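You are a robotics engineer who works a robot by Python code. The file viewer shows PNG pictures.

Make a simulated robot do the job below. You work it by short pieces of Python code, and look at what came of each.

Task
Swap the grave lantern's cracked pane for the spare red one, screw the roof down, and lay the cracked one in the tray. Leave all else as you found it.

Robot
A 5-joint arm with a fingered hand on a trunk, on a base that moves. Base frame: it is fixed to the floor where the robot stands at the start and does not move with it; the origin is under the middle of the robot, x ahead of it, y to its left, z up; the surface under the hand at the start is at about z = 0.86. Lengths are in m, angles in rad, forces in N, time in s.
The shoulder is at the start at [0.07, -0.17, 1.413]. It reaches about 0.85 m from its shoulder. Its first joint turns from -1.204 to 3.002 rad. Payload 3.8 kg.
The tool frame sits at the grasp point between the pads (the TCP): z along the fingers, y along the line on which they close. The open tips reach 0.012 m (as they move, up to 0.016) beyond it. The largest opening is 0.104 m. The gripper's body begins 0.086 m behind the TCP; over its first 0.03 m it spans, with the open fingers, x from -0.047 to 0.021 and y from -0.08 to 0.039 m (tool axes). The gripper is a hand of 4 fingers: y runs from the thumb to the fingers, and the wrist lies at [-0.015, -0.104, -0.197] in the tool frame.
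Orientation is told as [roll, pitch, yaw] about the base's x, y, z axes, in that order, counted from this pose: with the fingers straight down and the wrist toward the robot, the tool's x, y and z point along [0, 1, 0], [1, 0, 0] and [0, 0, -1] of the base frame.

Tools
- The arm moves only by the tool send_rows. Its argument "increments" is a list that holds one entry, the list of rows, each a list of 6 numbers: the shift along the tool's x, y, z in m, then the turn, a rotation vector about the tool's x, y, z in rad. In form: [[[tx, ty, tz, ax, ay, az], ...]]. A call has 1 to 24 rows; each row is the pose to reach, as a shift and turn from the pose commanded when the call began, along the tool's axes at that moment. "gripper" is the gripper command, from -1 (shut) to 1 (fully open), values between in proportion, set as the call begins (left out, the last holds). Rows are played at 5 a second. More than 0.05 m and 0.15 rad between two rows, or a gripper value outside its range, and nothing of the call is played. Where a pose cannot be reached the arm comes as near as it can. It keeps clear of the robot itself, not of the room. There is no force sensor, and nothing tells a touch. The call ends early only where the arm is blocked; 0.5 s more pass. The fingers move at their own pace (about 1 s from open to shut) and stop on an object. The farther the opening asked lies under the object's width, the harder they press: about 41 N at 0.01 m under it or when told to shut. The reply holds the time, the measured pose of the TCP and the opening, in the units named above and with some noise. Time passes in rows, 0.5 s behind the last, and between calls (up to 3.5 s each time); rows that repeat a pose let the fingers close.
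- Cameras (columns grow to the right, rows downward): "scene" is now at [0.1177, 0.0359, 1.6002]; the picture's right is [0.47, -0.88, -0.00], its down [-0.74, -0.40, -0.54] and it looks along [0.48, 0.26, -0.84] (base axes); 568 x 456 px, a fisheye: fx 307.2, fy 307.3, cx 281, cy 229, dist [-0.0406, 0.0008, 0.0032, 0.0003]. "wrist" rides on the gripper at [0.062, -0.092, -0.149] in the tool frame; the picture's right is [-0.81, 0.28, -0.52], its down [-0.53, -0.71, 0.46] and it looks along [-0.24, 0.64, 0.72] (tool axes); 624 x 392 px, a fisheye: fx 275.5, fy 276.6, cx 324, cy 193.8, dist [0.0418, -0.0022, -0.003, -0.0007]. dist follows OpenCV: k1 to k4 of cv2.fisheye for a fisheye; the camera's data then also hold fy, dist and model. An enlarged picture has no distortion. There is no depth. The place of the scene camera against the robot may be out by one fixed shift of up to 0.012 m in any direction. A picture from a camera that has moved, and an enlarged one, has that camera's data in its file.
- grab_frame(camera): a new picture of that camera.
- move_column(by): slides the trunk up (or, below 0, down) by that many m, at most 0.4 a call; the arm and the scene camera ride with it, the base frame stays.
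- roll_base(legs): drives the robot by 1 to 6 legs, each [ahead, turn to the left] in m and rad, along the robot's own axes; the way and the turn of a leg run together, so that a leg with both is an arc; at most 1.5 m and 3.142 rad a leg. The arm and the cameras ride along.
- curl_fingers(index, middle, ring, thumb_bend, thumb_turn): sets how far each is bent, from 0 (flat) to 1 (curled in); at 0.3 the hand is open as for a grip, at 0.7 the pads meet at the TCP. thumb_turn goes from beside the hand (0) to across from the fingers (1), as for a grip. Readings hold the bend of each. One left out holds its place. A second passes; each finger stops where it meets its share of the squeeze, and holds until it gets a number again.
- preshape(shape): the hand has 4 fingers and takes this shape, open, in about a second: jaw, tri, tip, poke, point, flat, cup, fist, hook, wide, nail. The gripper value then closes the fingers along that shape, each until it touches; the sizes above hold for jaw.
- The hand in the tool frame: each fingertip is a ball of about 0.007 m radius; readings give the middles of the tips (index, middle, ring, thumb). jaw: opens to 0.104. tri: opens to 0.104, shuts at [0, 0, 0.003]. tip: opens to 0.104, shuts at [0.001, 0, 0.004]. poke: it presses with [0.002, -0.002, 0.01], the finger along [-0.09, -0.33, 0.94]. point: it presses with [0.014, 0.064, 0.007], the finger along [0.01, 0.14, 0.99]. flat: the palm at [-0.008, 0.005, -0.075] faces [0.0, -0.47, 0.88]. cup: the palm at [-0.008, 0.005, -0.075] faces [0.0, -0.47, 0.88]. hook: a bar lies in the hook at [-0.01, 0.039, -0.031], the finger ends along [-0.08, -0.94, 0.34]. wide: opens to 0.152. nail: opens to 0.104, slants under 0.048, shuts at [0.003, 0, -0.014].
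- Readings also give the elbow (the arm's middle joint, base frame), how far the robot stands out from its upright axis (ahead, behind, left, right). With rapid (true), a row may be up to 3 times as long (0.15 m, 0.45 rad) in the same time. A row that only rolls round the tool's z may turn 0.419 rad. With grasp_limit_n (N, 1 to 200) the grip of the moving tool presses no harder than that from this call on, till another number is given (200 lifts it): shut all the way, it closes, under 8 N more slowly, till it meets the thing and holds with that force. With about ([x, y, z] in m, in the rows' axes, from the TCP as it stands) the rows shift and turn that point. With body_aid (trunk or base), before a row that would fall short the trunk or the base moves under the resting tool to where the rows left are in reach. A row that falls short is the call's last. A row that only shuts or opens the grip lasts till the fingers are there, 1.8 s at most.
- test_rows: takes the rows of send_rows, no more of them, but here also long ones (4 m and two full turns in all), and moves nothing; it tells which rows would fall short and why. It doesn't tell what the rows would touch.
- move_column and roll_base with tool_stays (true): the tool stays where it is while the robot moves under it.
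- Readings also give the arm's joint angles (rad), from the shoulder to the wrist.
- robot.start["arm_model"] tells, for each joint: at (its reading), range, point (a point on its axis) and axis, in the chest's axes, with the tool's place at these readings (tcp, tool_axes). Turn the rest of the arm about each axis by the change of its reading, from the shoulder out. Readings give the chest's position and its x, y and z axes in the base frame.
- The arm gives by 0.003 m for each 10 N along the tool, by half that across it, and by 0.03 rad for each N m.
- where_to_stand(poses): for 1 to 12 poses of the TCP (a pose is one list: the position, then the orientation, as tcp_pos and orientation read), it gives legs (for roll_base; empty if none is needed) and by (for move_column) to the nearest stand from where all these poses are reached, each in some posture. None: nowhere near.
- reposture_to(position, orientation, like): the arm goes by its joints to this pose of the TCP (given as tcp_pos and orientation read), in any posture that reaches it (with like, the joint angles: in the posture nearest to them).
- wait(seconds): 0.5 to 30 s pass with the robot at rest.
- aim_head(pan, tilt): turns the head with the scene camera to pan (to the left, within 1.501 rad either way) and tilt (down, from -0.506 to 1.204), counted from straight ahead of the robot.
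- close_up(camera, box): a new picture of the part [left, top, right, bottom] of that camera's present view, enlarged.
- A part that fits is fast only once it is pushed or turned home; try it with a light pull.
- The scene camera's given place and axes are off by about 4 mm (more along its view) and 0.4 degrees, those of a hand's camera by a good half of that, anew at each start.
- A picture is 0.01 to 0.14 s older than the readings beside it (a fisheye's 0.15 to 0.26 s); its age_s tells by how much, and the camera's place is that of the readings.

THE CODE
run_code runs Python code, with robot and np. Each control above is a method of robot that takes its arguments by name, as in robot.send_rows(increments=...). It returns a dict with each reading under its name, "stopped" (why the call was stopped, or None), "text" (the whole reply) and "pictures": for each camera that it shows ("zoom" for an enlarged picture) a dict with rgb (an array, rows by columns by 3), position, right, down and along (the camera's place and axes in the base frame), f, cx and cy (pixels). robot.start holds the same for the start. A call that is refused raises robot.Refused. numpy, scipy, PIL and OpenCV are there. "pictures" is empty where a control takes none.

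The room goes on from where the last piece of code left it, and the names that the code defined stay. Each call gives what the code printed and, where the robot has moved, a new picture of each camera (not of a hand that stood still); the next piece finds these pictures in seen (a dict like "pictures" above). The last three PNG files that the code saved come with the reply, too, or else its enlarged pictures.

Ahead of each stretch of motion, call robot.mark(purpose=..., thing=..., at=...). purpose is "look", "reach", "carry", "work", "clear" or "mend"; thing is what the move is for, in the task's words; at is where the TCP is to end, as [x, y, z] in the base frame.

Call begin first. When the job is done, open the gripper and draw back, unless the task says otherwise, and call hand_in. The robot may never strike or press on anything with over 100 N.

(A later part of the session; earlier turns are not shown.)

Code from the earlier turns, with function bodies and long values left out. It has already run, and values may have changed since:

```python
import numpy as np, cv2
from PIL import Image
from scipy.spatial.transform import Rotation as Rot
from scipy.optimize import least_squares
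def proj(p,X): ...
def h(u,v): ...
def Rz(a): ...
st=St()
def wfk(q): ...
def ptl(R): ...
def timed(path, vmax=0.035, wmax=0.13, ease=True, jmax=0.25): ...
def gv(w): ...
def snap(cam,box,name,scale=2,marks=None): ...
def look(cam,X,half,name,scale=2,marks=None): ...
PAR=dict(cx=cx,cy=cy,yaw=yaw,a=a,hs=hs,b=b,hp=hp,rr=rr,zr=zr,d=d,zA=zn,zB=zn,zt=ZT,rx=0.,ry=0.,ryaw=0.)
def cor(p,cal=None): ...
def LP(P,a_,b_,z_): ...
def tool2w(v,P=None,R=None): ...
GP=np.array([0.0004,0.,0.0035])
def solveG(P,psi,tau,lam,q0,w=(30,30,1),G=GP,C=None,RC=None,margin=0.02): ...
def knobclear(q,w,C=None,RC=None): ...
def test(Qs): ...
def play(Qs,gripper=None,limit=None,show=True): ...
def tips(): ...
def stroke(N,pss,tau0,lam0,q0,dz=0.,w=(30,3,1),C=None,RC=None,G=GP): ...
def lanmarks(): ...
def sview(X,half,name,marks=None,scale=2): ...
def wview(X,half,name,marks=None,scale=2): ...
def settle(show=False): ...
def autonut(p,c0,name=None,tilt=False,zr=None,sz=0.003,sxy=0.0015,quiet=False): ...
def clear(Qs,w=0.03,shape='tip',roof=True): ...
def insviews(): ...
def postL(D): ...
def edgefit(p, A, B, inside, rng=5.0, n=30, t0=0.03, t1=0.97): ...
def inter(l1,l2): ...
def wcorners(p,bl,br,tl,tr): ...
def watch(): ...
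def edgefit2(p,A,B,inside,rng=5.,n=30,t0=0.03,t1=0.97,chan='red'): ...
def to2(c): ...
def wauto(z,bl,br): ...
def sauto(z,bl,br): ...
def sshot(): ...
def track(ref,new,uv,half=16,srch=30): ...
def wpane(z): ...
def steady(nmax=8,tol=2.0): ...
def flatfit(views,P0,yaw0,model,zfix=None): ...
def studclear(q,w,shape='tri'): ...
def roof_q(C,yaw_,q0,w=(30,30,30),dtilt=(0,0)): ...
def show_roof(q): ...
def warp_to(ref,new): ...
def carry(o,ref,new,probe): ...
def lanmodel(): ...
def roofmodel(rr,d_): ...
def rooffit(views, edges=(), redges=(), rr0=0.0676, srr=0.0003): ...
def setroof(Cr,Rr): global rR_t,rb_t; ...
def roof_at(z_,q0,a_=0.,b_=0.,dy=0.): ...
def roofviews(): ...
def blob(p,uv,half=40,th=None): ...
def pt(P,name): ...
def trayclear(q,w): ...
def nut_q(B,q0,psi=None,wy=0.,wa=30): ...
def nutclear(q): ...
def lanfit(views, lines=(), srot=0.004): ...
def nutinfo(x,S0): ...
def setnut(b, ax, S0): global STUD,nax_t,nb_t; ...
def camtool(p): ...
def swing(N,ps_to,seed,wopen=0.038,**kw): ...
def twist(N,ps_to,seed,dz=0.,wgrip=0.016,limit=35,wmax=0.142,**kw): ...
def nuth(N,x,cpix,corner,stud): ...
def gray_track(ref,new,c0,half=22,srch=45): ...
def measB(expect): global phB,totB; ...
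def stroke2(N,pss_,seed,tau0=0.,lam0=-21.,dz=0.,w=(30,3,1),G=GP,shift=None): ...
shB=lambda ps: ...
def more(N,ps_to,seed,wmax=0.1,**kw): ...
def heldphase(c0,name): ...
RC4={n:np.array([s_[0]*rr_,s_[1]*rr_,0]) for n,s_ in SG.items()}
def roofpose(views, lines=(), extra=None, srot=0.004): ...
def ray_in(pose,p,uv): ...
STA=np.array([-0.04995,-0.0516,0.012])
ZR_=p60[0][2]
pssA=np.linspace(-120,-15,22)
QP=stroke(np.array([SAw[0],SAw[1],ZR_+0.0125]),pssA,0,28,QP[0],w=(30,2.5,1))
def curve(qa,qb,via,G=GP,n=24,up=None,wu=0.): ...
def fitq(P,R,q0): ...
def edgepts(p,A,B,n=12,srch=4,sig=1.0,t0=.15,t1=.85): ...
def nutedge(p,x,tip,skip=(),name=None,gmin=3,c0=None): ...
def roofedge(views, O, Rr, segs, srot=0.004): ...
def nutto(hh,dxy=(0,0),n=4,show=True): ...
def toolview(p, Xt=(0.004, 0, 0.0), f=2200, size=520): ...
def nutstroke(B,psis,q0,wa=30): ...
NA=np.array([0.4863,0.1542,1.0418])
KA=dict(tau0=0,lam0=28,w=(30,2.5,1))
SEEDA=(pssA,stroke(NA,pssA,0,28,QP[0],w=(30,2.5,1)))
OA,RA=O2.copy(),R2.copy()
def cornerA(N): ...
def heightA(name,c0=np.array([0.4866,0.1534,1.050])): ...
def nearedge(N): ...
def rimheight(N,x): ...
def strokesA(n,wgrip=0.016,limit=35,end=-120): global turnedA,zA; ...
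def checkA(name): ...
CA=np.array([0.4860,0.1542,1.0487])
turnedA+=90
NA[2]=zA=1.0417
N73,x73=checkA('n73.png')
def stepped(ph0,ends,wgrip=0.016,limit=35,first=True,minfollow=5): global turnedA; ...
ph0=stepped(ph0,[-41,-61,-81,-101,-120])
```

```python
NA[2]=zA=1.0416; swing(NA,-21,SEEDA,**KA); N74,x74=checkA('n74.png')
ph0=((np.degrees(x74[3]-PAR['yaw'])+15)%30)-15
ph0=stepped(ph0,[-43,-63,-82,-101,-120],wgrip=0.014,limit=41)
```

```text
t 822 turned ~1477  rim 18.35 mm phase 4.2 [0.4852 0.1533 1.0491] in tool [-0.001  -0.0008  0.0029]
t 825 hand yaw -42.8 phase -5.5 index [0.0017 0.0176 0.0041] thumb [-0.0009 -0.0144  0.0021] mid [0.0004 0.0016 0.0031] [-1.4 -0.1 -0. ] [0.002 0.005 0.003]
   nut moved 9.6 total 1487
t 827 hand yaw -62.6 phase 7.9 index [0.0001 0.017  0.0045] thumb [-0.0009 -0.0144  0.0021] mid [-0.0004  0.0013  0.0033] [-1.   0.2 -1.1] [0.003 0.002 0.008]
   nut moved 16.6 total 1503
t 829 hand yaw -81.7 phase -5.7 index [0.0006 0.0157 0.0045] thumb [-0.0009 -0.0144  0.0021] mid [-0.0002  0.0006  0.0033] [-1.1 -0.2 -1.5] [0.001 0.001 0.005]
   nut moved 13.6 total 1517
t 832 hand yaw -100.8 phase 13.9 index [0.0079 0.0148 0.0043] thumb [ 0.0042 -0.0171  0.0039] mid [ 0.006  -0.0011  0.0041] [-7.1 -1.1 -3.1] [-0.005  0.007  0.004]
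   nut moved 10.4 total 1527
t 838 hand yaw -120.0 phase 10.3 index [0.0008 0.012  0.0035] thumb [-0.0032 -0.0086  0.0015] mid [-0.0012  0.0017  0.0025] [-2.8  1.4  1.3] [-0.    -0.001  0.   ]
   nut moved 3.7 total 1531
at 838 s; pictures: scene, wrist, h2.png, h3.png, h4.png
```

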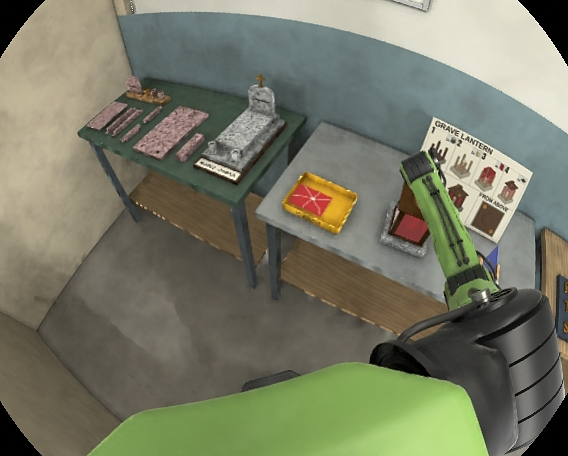

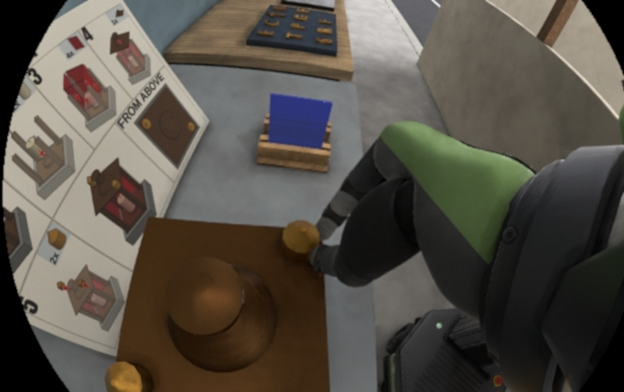

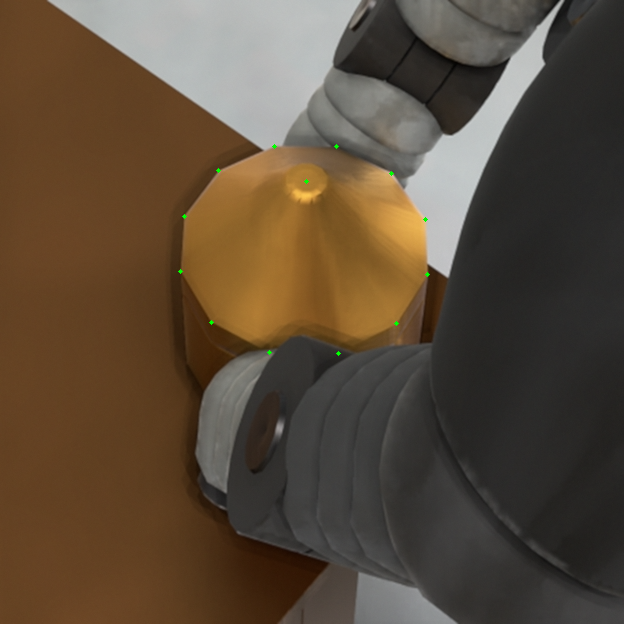

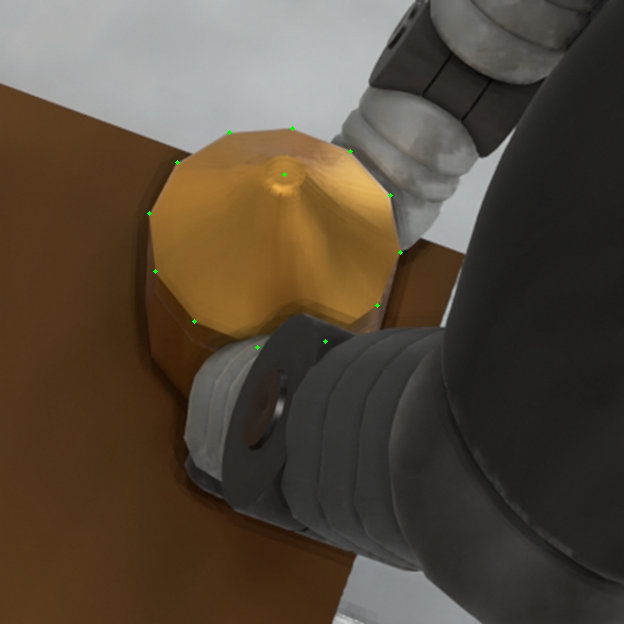

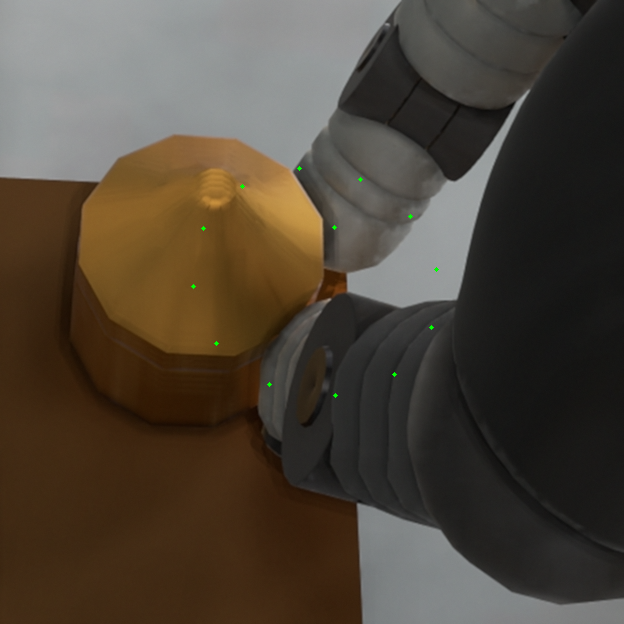

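```python
W75=wview(LP(PAR,0.005,0,PAR['zr']),135,'w75.png')
S75=sview(LP(PAR,0,0,0.95),50,'s75.png',marks=lanmarks(PAR) if callable(lanmarks) else None)
N75=look('wrist',CA+[0.008,0,-0.006],50,'n75.png',2)
```

```text
Traceback (most recent call last):
  File "code215", line 2, in <module>
    S75=sview(LP(PAR,0,0,0.95),50,'s75.png',marks=lanmarks(PAR) if callable(lanmarks) else None)
                                                  ~~~~~~~~^^^^^
TypeError: lanmarks() takes 0 positional arguments but 1 was given
at 838 s; pictures: w75.png
```

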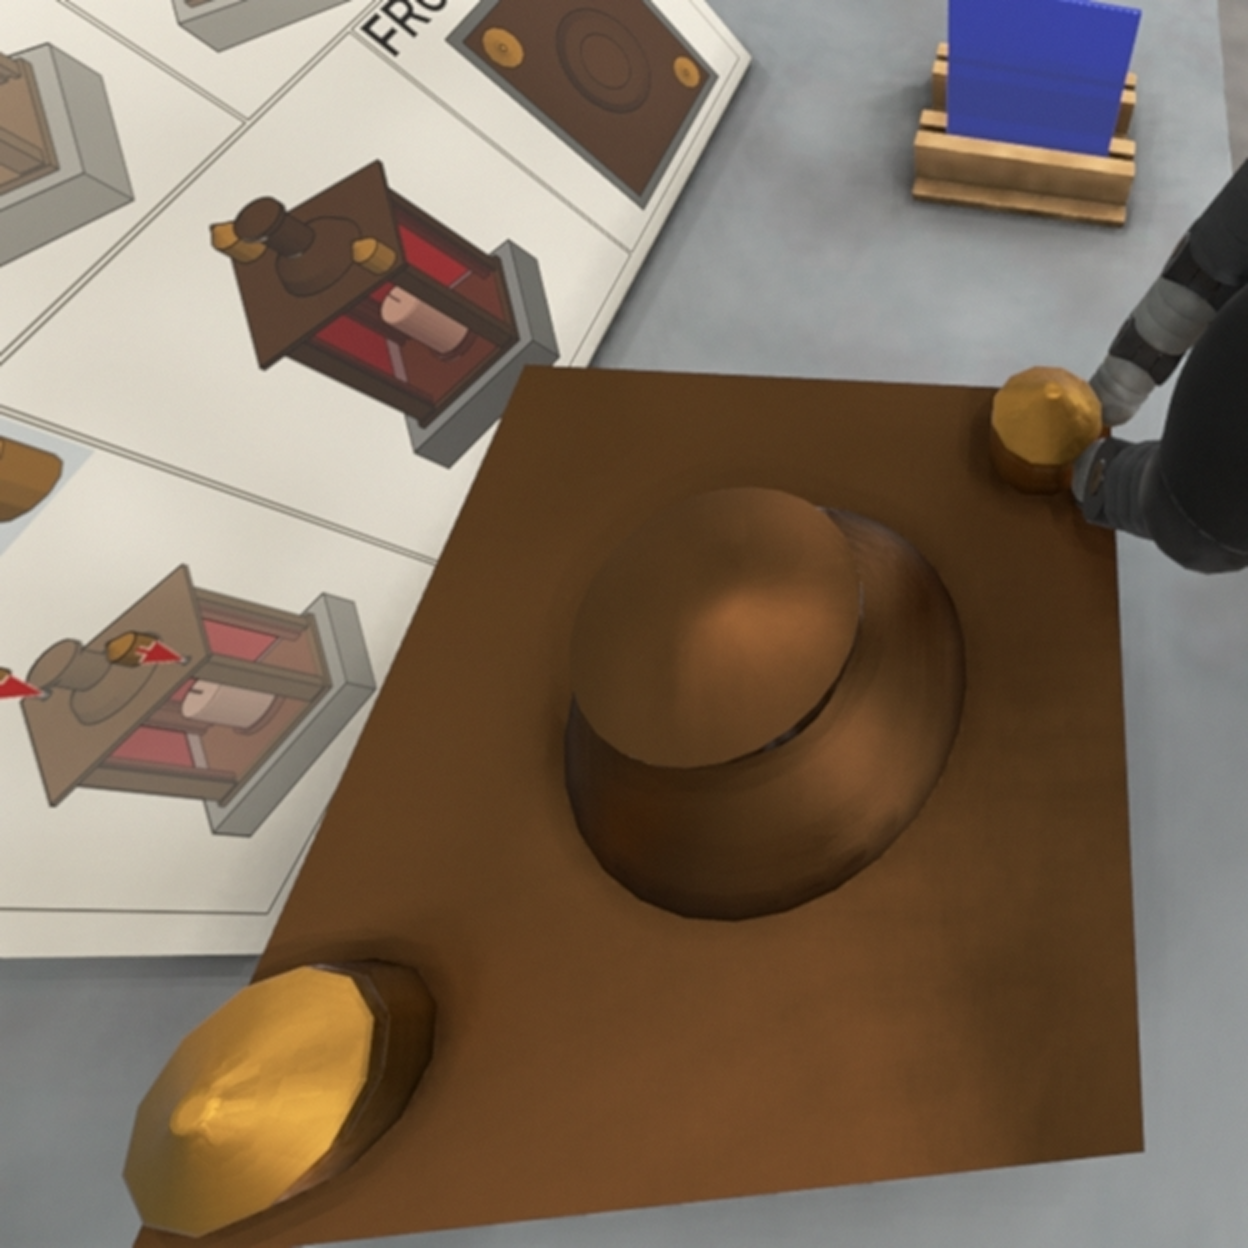

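```python
S75=sview(LP(PAR,0,0,0.95),50,'s75.png',marks=lanmarks())
N75=look('wrist',CA+[0.008,0,-0.006],50,'n75.png',2)
def roofpose2(views,lines=()):
    O=OA; Rl=RA; cams=[cor(p) for p,_ in views]
    def T(X,y): return O+y[:3]+Rot.from_rotvec(y[3:6]).apply(Rl@np.array(X))
    def f(y):
        o=[]
        for j,(p,obs) in enumerate(views):
            for n,uv in obs.items(): o.append((np.array(proj(cams[j],T(RC4[n],y)))-np.array(h(*uv[:2])))/.4)
        for j,n1,n2,uv in lines:
            a=np.array(proj(cams[j],T(RC4[n1],y))); b=np.array(proj(cams[j],T(RC4[n1]*.7+RC4[n2]*.3,y))); t=(b-a)/np.linalg.norm(b-a); w=np.array(h(*uv[:2]))-a; o.append([(t[0]*w[1]-t[1]*w[0])/.4])
        return np.r_[np.concatenate(o),y[:3]/0.02,y[3:5]/0.05,y[5]/0.2]
    s=least_squares(f,np.zeros(6),x_scale=1e-3); print('roof shift mm',np.round(s.x[:3]*1000,1),'rot deg',np.round(np.degrees(s.x[3:]),2),'res',np.round(s.fun[:-6],1))
    return T([0,0,0],s.x),Rot.from_rotvec(s.x[3:6]).as_matrix()@Rl
O4,R4=roofpose2([(W75,{'fr':(525,365),'nl':(1144,1151)})],lines=[(0,'fr','nr',(995,388)),(0,'nl','nr',(1116,535)),(0,'fr','fl',(253,975)),(0,'fr','fl',(134,1246)),(0,'nl','fl',(305,1246))])
S4=O4+R4@(np.array(STA)*[1,1,0]); print(S4)
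x75=autonut(N75,S4+[0,0,0.018],'n75f.png',zr=S4[2]); yaw4=np.arctan2(R4[1,0],R4[0,0]); print('phase to lantern',(np.degrees(x75[3]-yaw4+PAR['ryaw'])+15)%30-15, np.degrees(PAR['ryaw']))
```

```text
roof shift mm [ 8.7 -0.1 -1.1] rot deg [-0.05 -0.43  4.  ] res [-0.5 -0.   0.1  0.  -0.2 -0.2  0.9 -0.6 -0.2]
[0.4975 0.151  1.0288]
  rim [0.4977 0.151  1.0472] over roof 18.4 phase -12.2 tilt  score -4.48 | in tool [ 0.014  -0.0031  0.009 ] rim over grip 4.7
phase to lantern 13.837691919627531 -0.27
at 838 s; pictures: s75.png, n75.png, n75f.png
```

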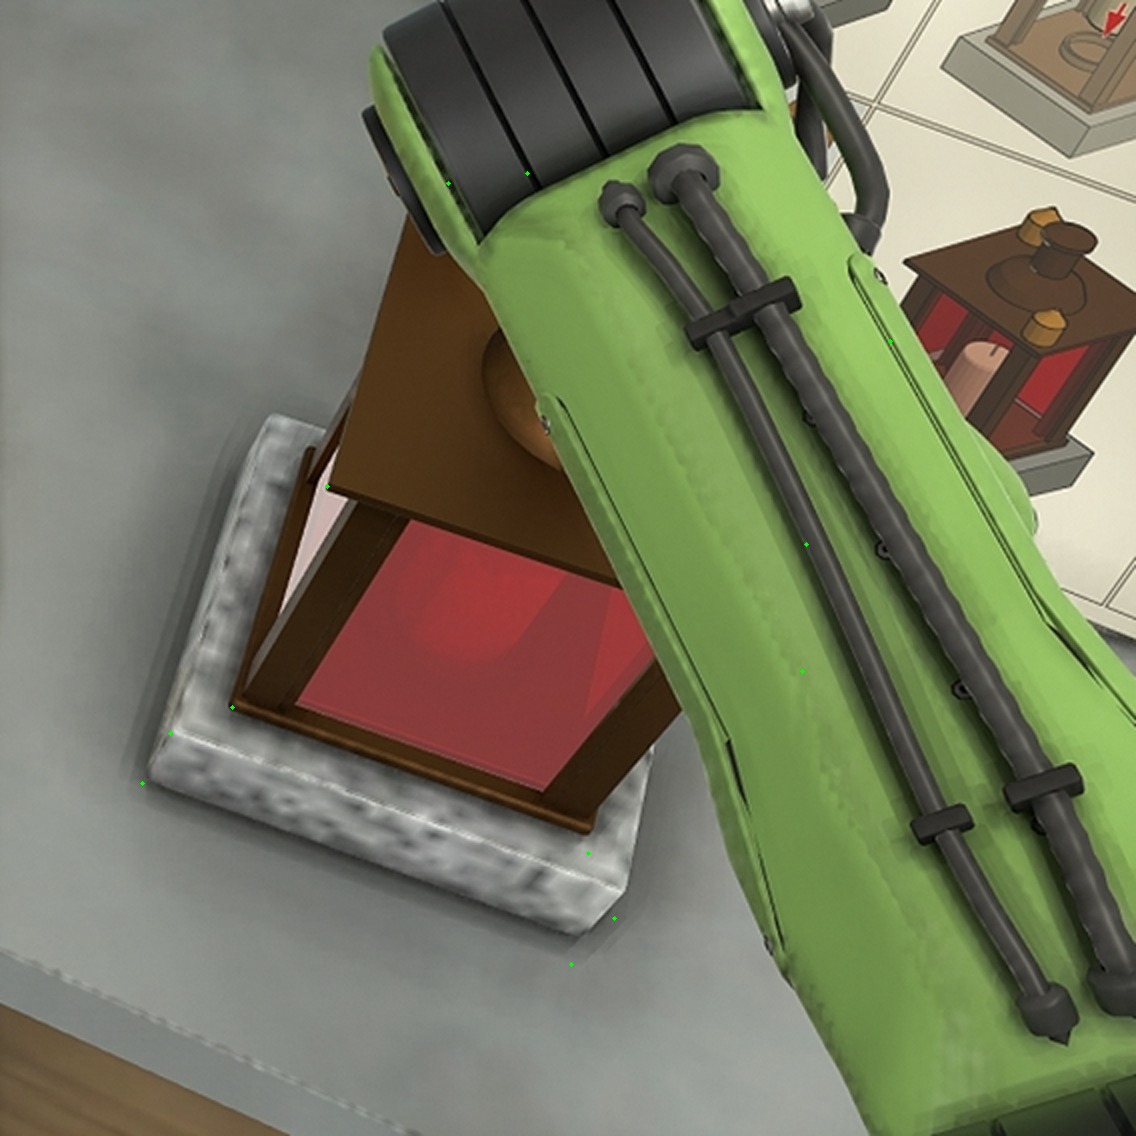

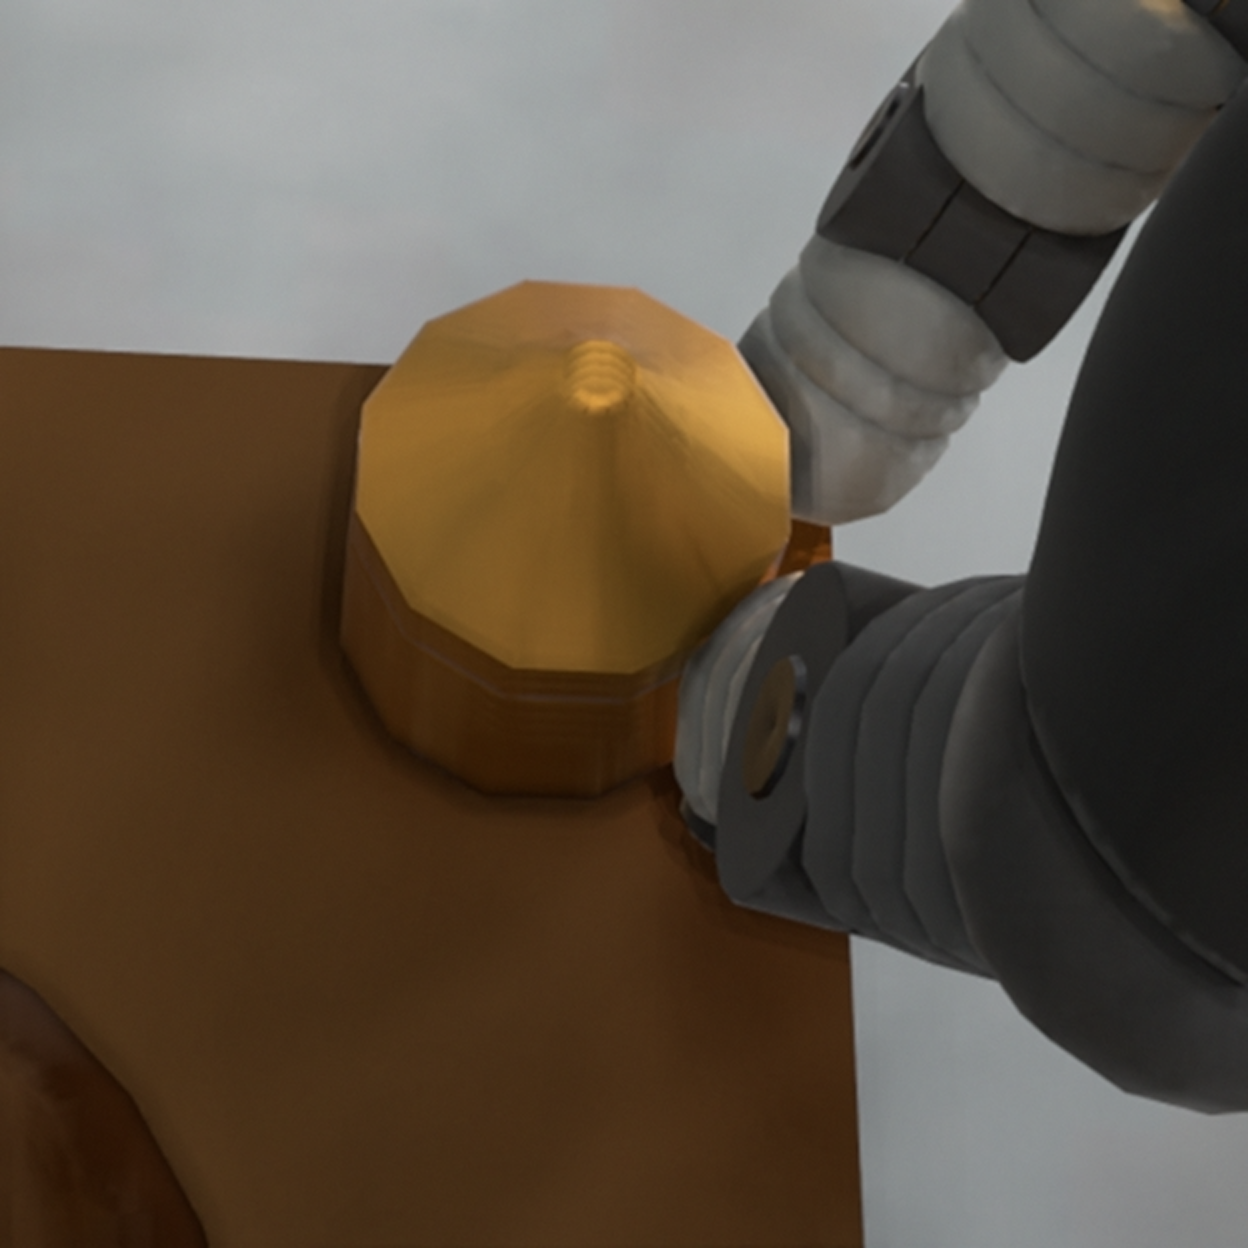

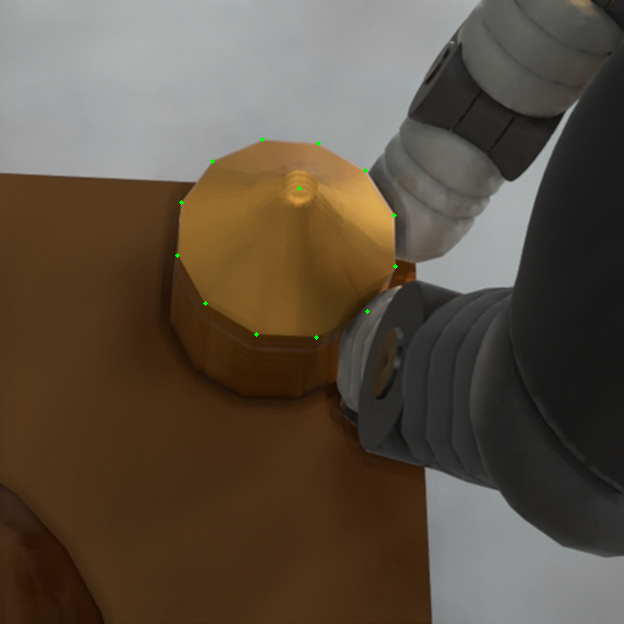

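```python
PAR_old=dict(PAR); PAR['cx']+=0.0087; PAR['cy']-=0.0001; PAR['yaw']+=np.radians(4.0)
OA_old,RA_old=OA.copy(),RA.copy(); OA=O4+[0,0,0.0011]; RA=Rz(np.radians(4.0))@RA_old
NAold=NA.copy(); NA=np.array([0.4966,0.1502,1.0414]); CA=np.array([0.4968,0.1502,1.0483])
SEEDA=(pssA,stroke(NA,pssA,0,28,QP[0],w=(30,2.5,1)))
pp=np.linspace(-120,-46,25)
sh=lambda ps:(NAold-NA)*np.clip((-95-ps)/25,0,1)
QB=stroke2(NA,pp,SEEDA,shift=sh,**KA)
print(np.round(QB[0]-st.q,3),np.abs(np.diff(QB,axis=0)).max())
for q in QB[::3]:
    p_,R_=wfk(q); print(np.round(np.degrees(ptl(R_)),1),np.round(R_.T@(NA-p_)*1000,1),'%.3f'%knobclear(q,0.04))
Qs=[st.q]*2+list(timed(np.r_[[st.q],QB[1:]],vmax=0.01,wmax=0.12,jmax=0.2)); print(len(Qs),test(Qs))
```

```text
[ 0. -0. -0. -0. -0.] 0.07051407489299177
[-120.     2.4   21.3] [10.6 -1.7  7.3] 0.016
[-110.7    2.    22.8] [6.9 0.1 6.1] 0.016
[-101.5    1.3   25. ] [3.  0.5 4.6] 0.017
[-92.2   0.1  27.7] [ 0.4 -0.   3.5] 0.018
[-83.   -1.   30.8] [0.4 0.  3.5] 0.022
[-73.8  -1.6  33.9] [0.4 0.  3.5] 0.026
[-64.5  -1.6  35.9] [0.4 0.  3.5] 0.030
[-55.2  -1.3  36.2] [0.4 0.  3.5] 0.034
[-46.   -0.9  34.8] [0.4 0.  3.5] 0.030
15 every row is in reach
at 838 s; pictures: scene, wrist
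```

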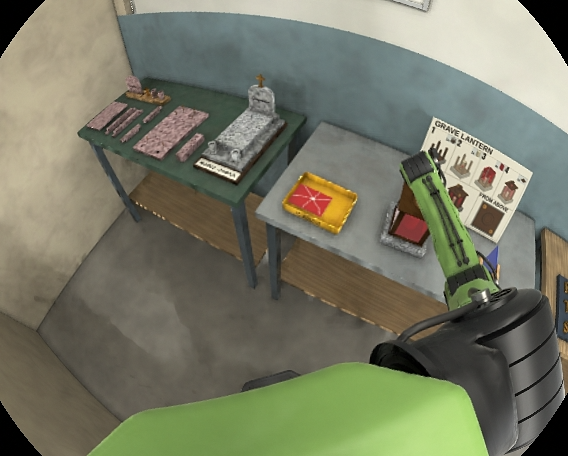

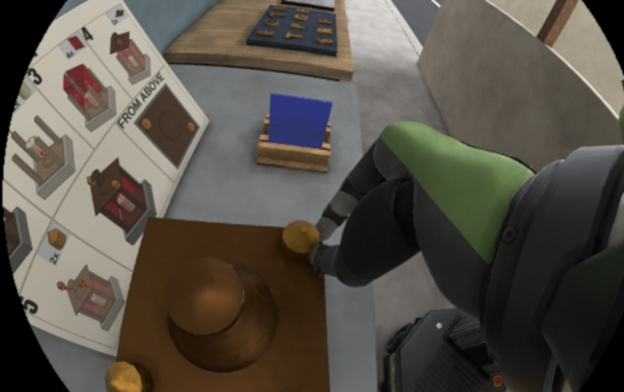

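```python
robot.mark(purpose="mend",thing="roof nut",at=[float(v) for v in wfk(QB[-1])[0]])
play(Qs,gripper=gv(0.040)); settle(True)
N76=look('wrist',CA-[0,0,0.006],50,'n76.png',2); x76=autonut(N76,CA,'n76f.png',zr=ZR_); print(tips(), 'rim h',rimheight(N76,x76))
W76=wview(LP(PAR,0.0,0,PAR['zr']),122,'w76.png')
```

```text
t 842.6 None | tcp [0.4942 0.1489 1.0443] meas-cmd [-0.7  0.3  0.3] [ 0.004  0.002 -0.   ] w 0.0395 ptl [-46.   -0.7  34.9] flex [0.2 0.7 0.7]
t 843.1 None | tcp [0.4945 0.1486 1.044 ] meas-cmd [-0.4 -0.  -0. ] [ 0.004  0.002 -0.001] w 0.0395 ptl [-46.1  -0.7  34.9] flex [0.2 0.7 0.7]
  rim [0.4973 0.1514 1.0471] over roof 16.3 phase 14.0 tilt  score -4.21 | in tool [ 0.0018 -0.0001  0.0045] rim over grip 5.7
index [0.0007 0.0273 0.0039] thumb [ 0.     -0.0281  0.0025] mid [ 0.0003 -0.0004  0.0032] rim h 15.31105411384881
at 843 s; pictures: scene, wrist, n76.png, n76f.png, w76.png
```

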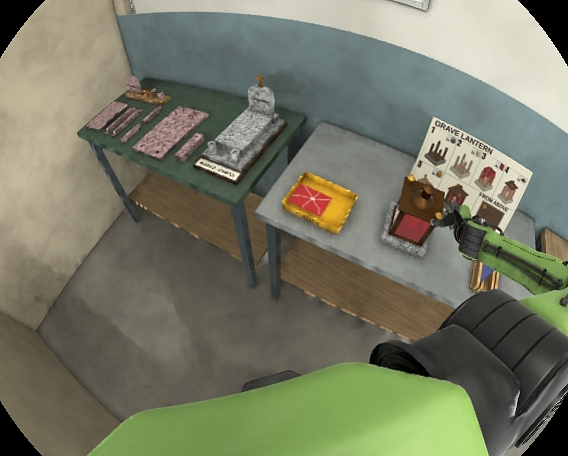

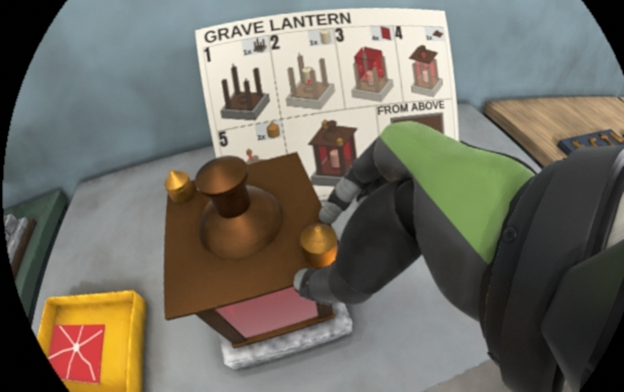

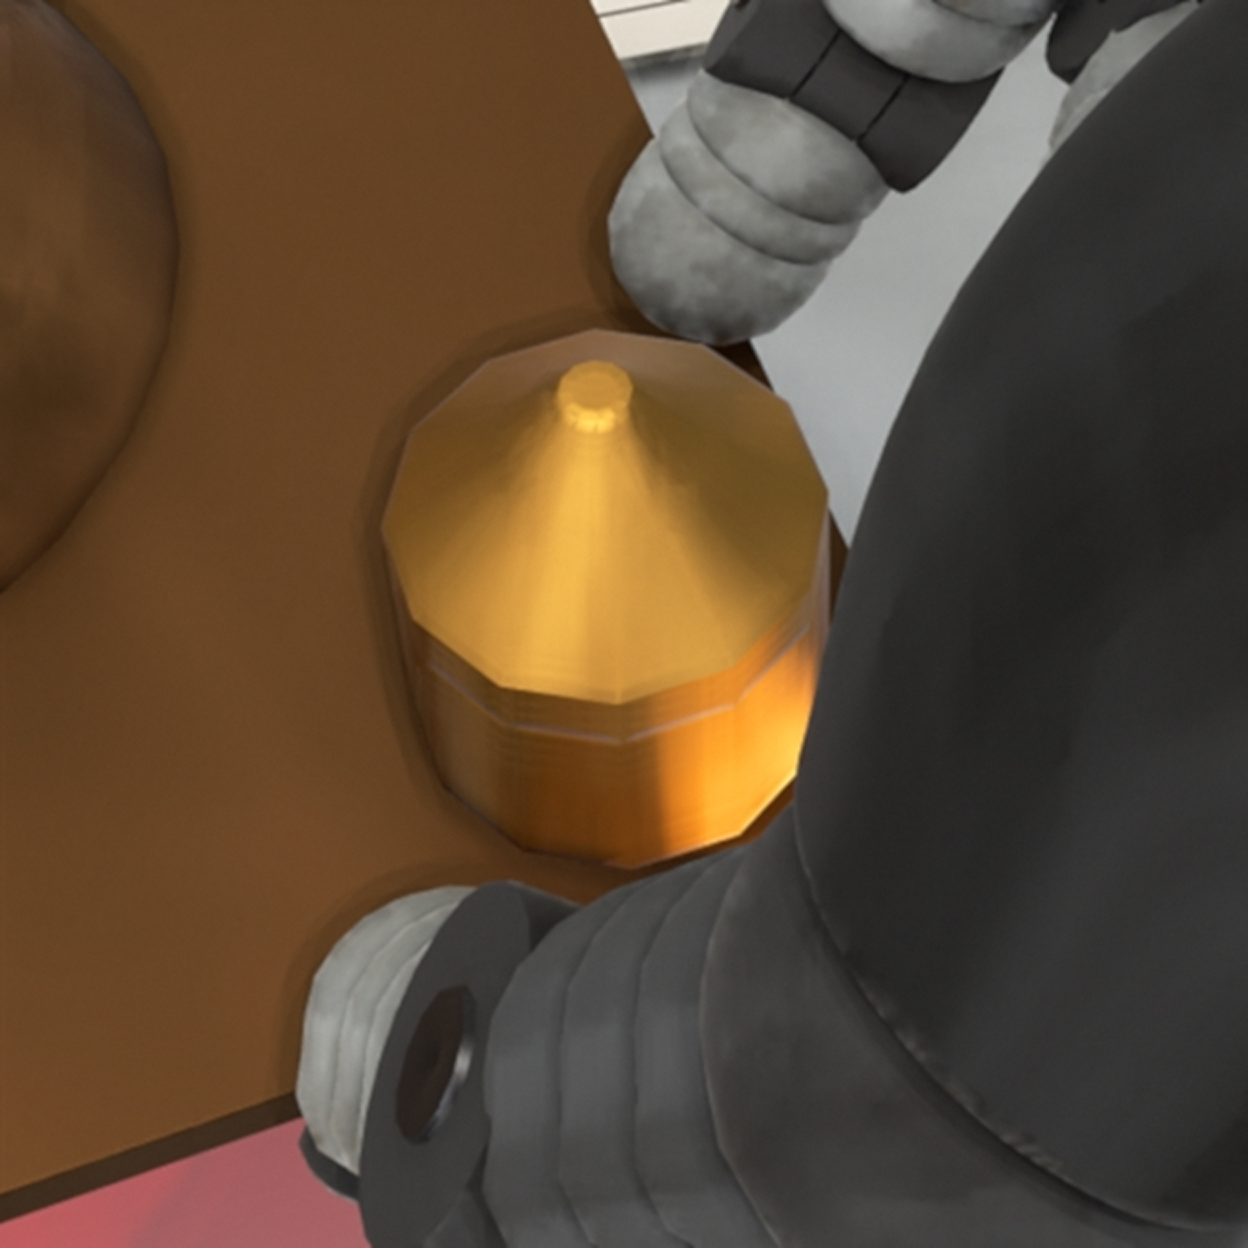

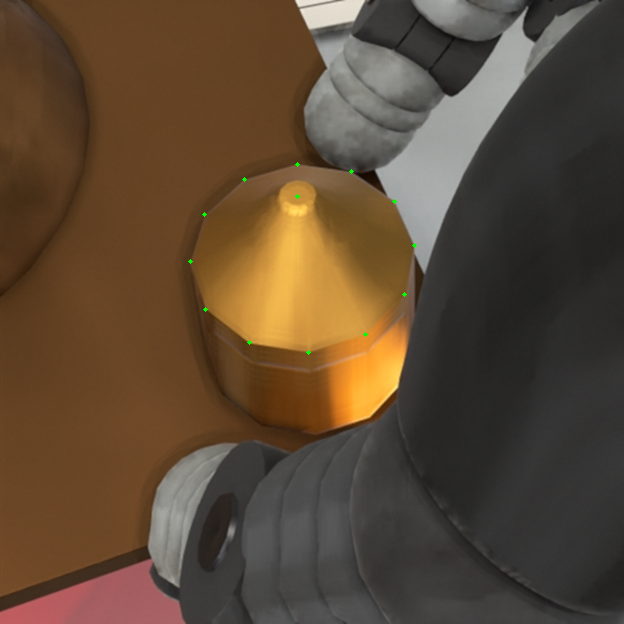

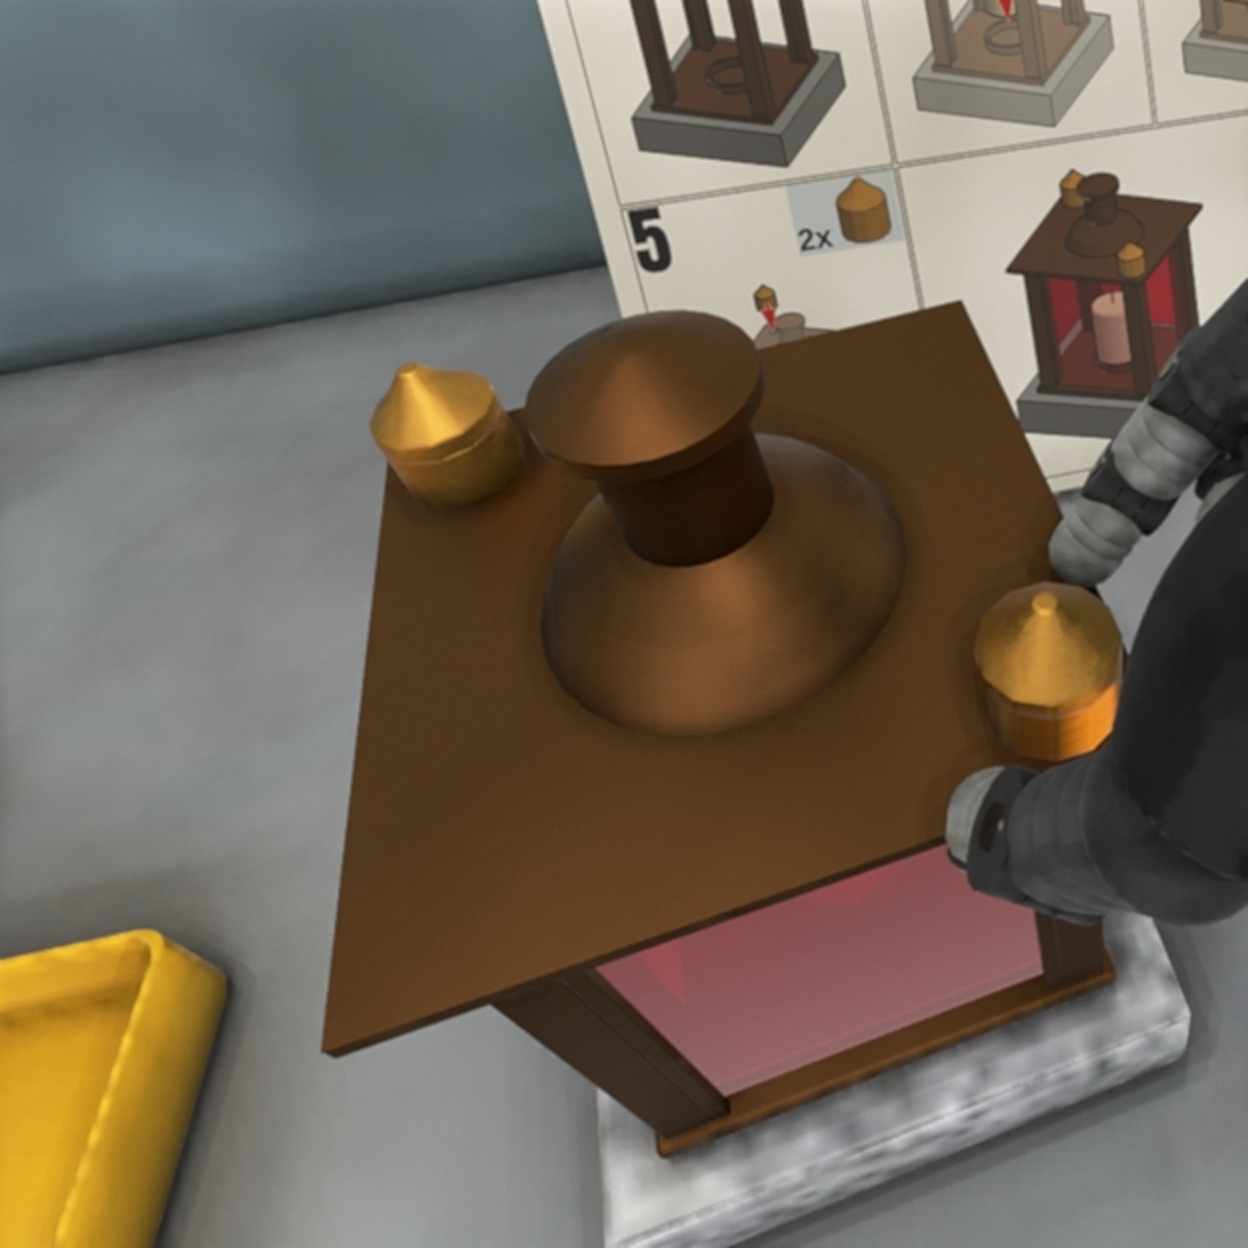

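```python
NA=np.array([0.4978,0.1515,1.0410]); CA=np.array([0.4974,0.1513,1.0480])
q0=stroke2(NA,[-46],SEEDA,**KA)[0]
robot.mark(purpose="work",thing="roof nut",at=[float(v) for v in wfk(stroke2(NA,[-74],SEEDA,**KA)[0])[0]])
QF=stroke2(NA,np.linspace(-46,-61,9),SEEDA,**KA)
play([q0]*4+list(timed(QF,wmax=0.09,jmax=0.2)),gripper=gv(0.014),limit=41,show=False)
N,x,ph=heldphase(CA,'h0.png'); print('moved',(14.0-ph+4)%30-4)
```

```text
t 846 hand yaw -60.7 phase 13.9 index [0.0002 0.0162 0.0026] thumb [-0.0002 -0.0148  0.0009] mid [0.     0.0007 0.0017] [ 2.1  2.1 -1.6] [0.003 0.002 0.006]
moved 0.12921329087013333
at 846 s; pictures: scene, wrist, h0.png
```

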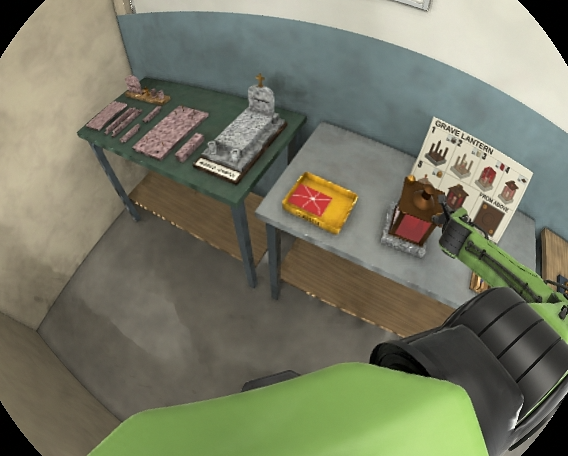

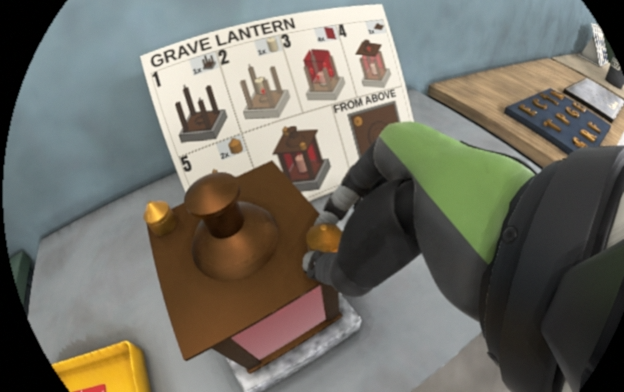

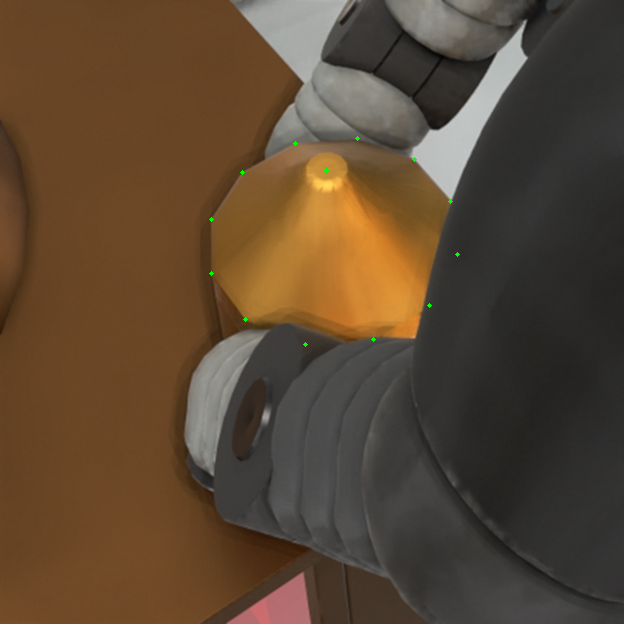

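```python
QF=stroke2(NA,np.linspace(-61,-73,9),SEEDA,shift=lambda ps:np.array([-0.0008,-0.0005,0])*(-61-ps)/12,**KA)
play(list(timed(QF,wmax=0.08,jmax=0.2)),show=False)
N,x,ph=heldphase(CA,'h0.png'); print('moved',(13.9-ph+4)%30-4,x[:3])
```

```text
t 847 hand yaw -72.2 phase 14.6 index [0.0019 0.0164 0.0034] thumb [-0.0013 -0.0139  0.0014] mid [0.0003 0.0013 0.0024] [ 4.2  3.2 -2. ] [0.003 0.001 0.014]
moved -0.7281684321539696 [0.497  0.1503 1.0462]
at 847 s; pictures: scene, wrist, h0.png
```

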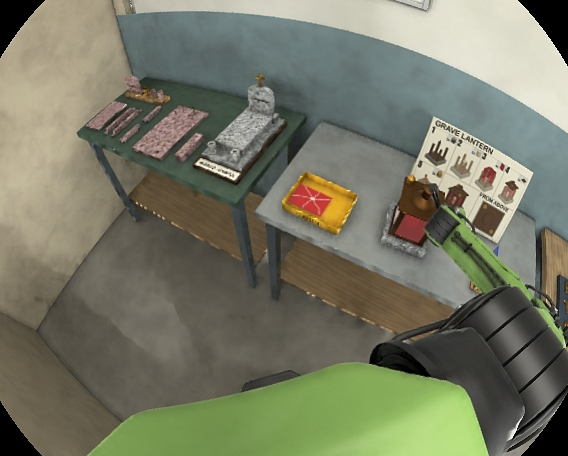

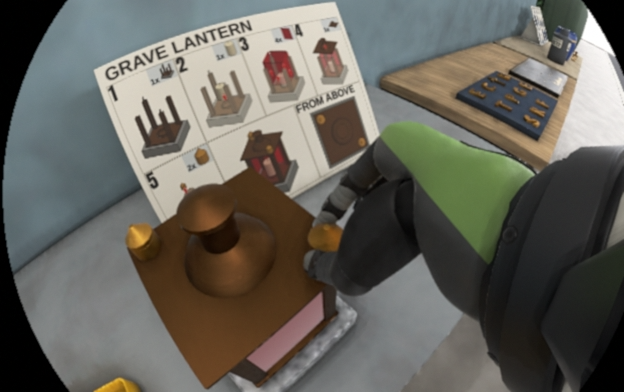

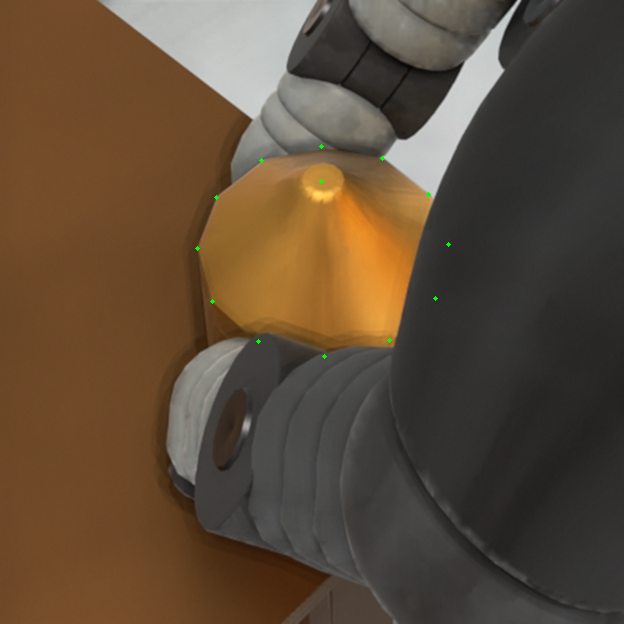

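```python
Pe=np.array([0.425,0.055,1.165])
qe=solveG(Pe,np.radians(-72),0,np.radians(30),st.q,w=(3,2,1),margin=0.15); print(qe,np.degrees(ptl(wfk(qe)[1])))
g0=wfk(st.q)[0]+wfk(st.q)[1]@GP
path=curve(st.q,qe,[g0+[-0.002,-0.002,0.02],g0+[-0.010,-0.012,0.05]],n=30)
for q in path[::3]:
    p_,R_=wfk(q); print(np.round(q,2),p_,np.round(np.degrees(ptl(R_))),'%.3f %.3f'%(knobclear(q,0.045),knobclear(q,0.104)),clear([q],0.104)['lantern'])
Qs=list(timed(path,vmax=0.022,wmax=0.1,jmax=0.15)); print(len(Qs),test(Qs),[np.round(wfk(q)[0][2],3) for q in Qs])
```

```text
[-0.9189  1.5638  2.0832 -1.8571  2.6627] [-62.9913 -41.4417  14.0565]
[-0.31  0.93  1.76 -1.27  2.39] [0.4948 0.1504 1.0437] [-73.  -2.  34.] 0.026 0.036 0.005
[-0.35  0.98  1.81 -1.3   2.42] [0.493  0.1488 1.0616] [-72.  -4.  34.] 0.034 0.042 0.019
[-0.39  1.05  1.87 -1.34  2.45] [0.4895 0.1447 1.0792] [-71.  -6.  34.] 0.047 0.052 0.034
[-0.44  1.11  1.92 -1.39  2.48] [0.4843 0.1381 1.0947] [-70. -10.  33.] 0.056 0.062 0.047
[-0.49  1.18  1.96 -1.44  2.5 ] [0.4783 0.1305 1.108 ] [-70. -13.  32.] 0.066 0.069 0.057
[-0.55  1.25  1.99 -1.5   2.53] [0.4714 0.1215 1.1207] [-69. -17.  30.] 0.079 0.079 0.067
[-0.61  1.32  2.03 -1.56  2.56] [0.4636 0.1113 1.1325] [-68. -21.  28.] 0.094 0.091 0.076
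[-0.68  1.38  2.05 -1.63  2.59] [0.4549 0.0997 1.1434] [-67. -26.  25.] 0.110 0.105 0.084
[-0.75  1.45  2.07 -1.71  2.61] [0.4452 0.0867 1.153 ] [-66. -31.  22.] 0.128 0.120 0.093
[-0.83  1.51  2.08 -1.78  2.64] [0.4346 0.0723 1.1611] [-65. -36.  18.] 0.147 0.138 0.104
[-0.92  1.56  2.08 -1.86  2.66] [0.4229 0.0564 1.1674] [-63. -41.  14.] 0.167 0.158 0.118
10 every row is in reach [np.float64(1.054), np.float64(1.076), np.float64(1.095), np.float64(1.112), np.float64(1.127), np.float64(1.14), np.float64(1.15), np.float64(1.158), np.float64(1.165), np.float64(1.167)]
at 847 s; pictures: scene, wrist
```

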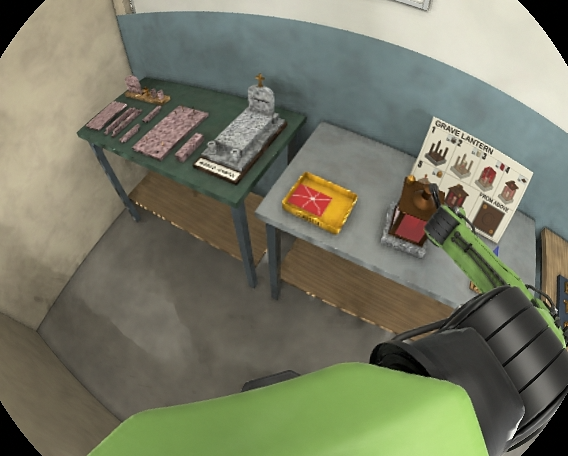

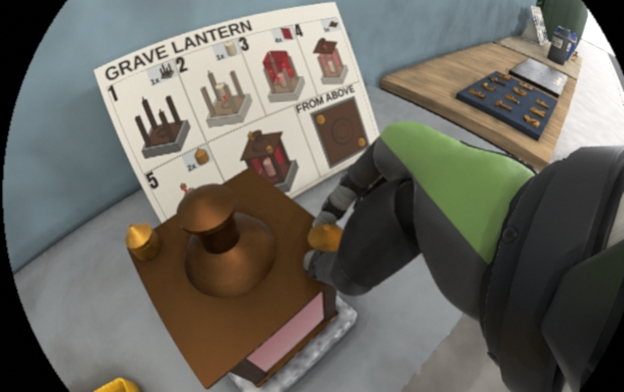

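```python
robot.mark(purpose="clear",thing="roof nut",at=[float(v) for v in wfk(qe)[0]])
play([st.q]*2+Qs,gripper=1.0); settle(True)
SF1=sview(LP(PAR,0,0,0.96),48,'f_lantern.png')
SF2=snap('scene',[275,160,365,250],'f_tray.png',2)
WF=wview(LP(PAR,0,0,0.98),85,'f_wrist.png')
```

```text
t 855.1 None | tcp [0.422  0.0564 1.1674] meas-cmd [-0.9  0.  -0. ] [-0.     0.001 -0.   ] w 0.0987 ptl [-63.  -41.4  14. ] flex [-0.1  0.3  1. ]
t 855.6 None | tcp [0.422  0.0562 1.1673] meas-cmd [-0.9 -0.2 -0.1] [ 0.001 -0.002  0.   ] w 0.0987 ptl [-63.1 -41.4  14.2] flex [-0.1  0.3  1. ]
at 856 s; pictures: scene, wrist, f_lantern.png, f_tray.png, f_wrist.png
```

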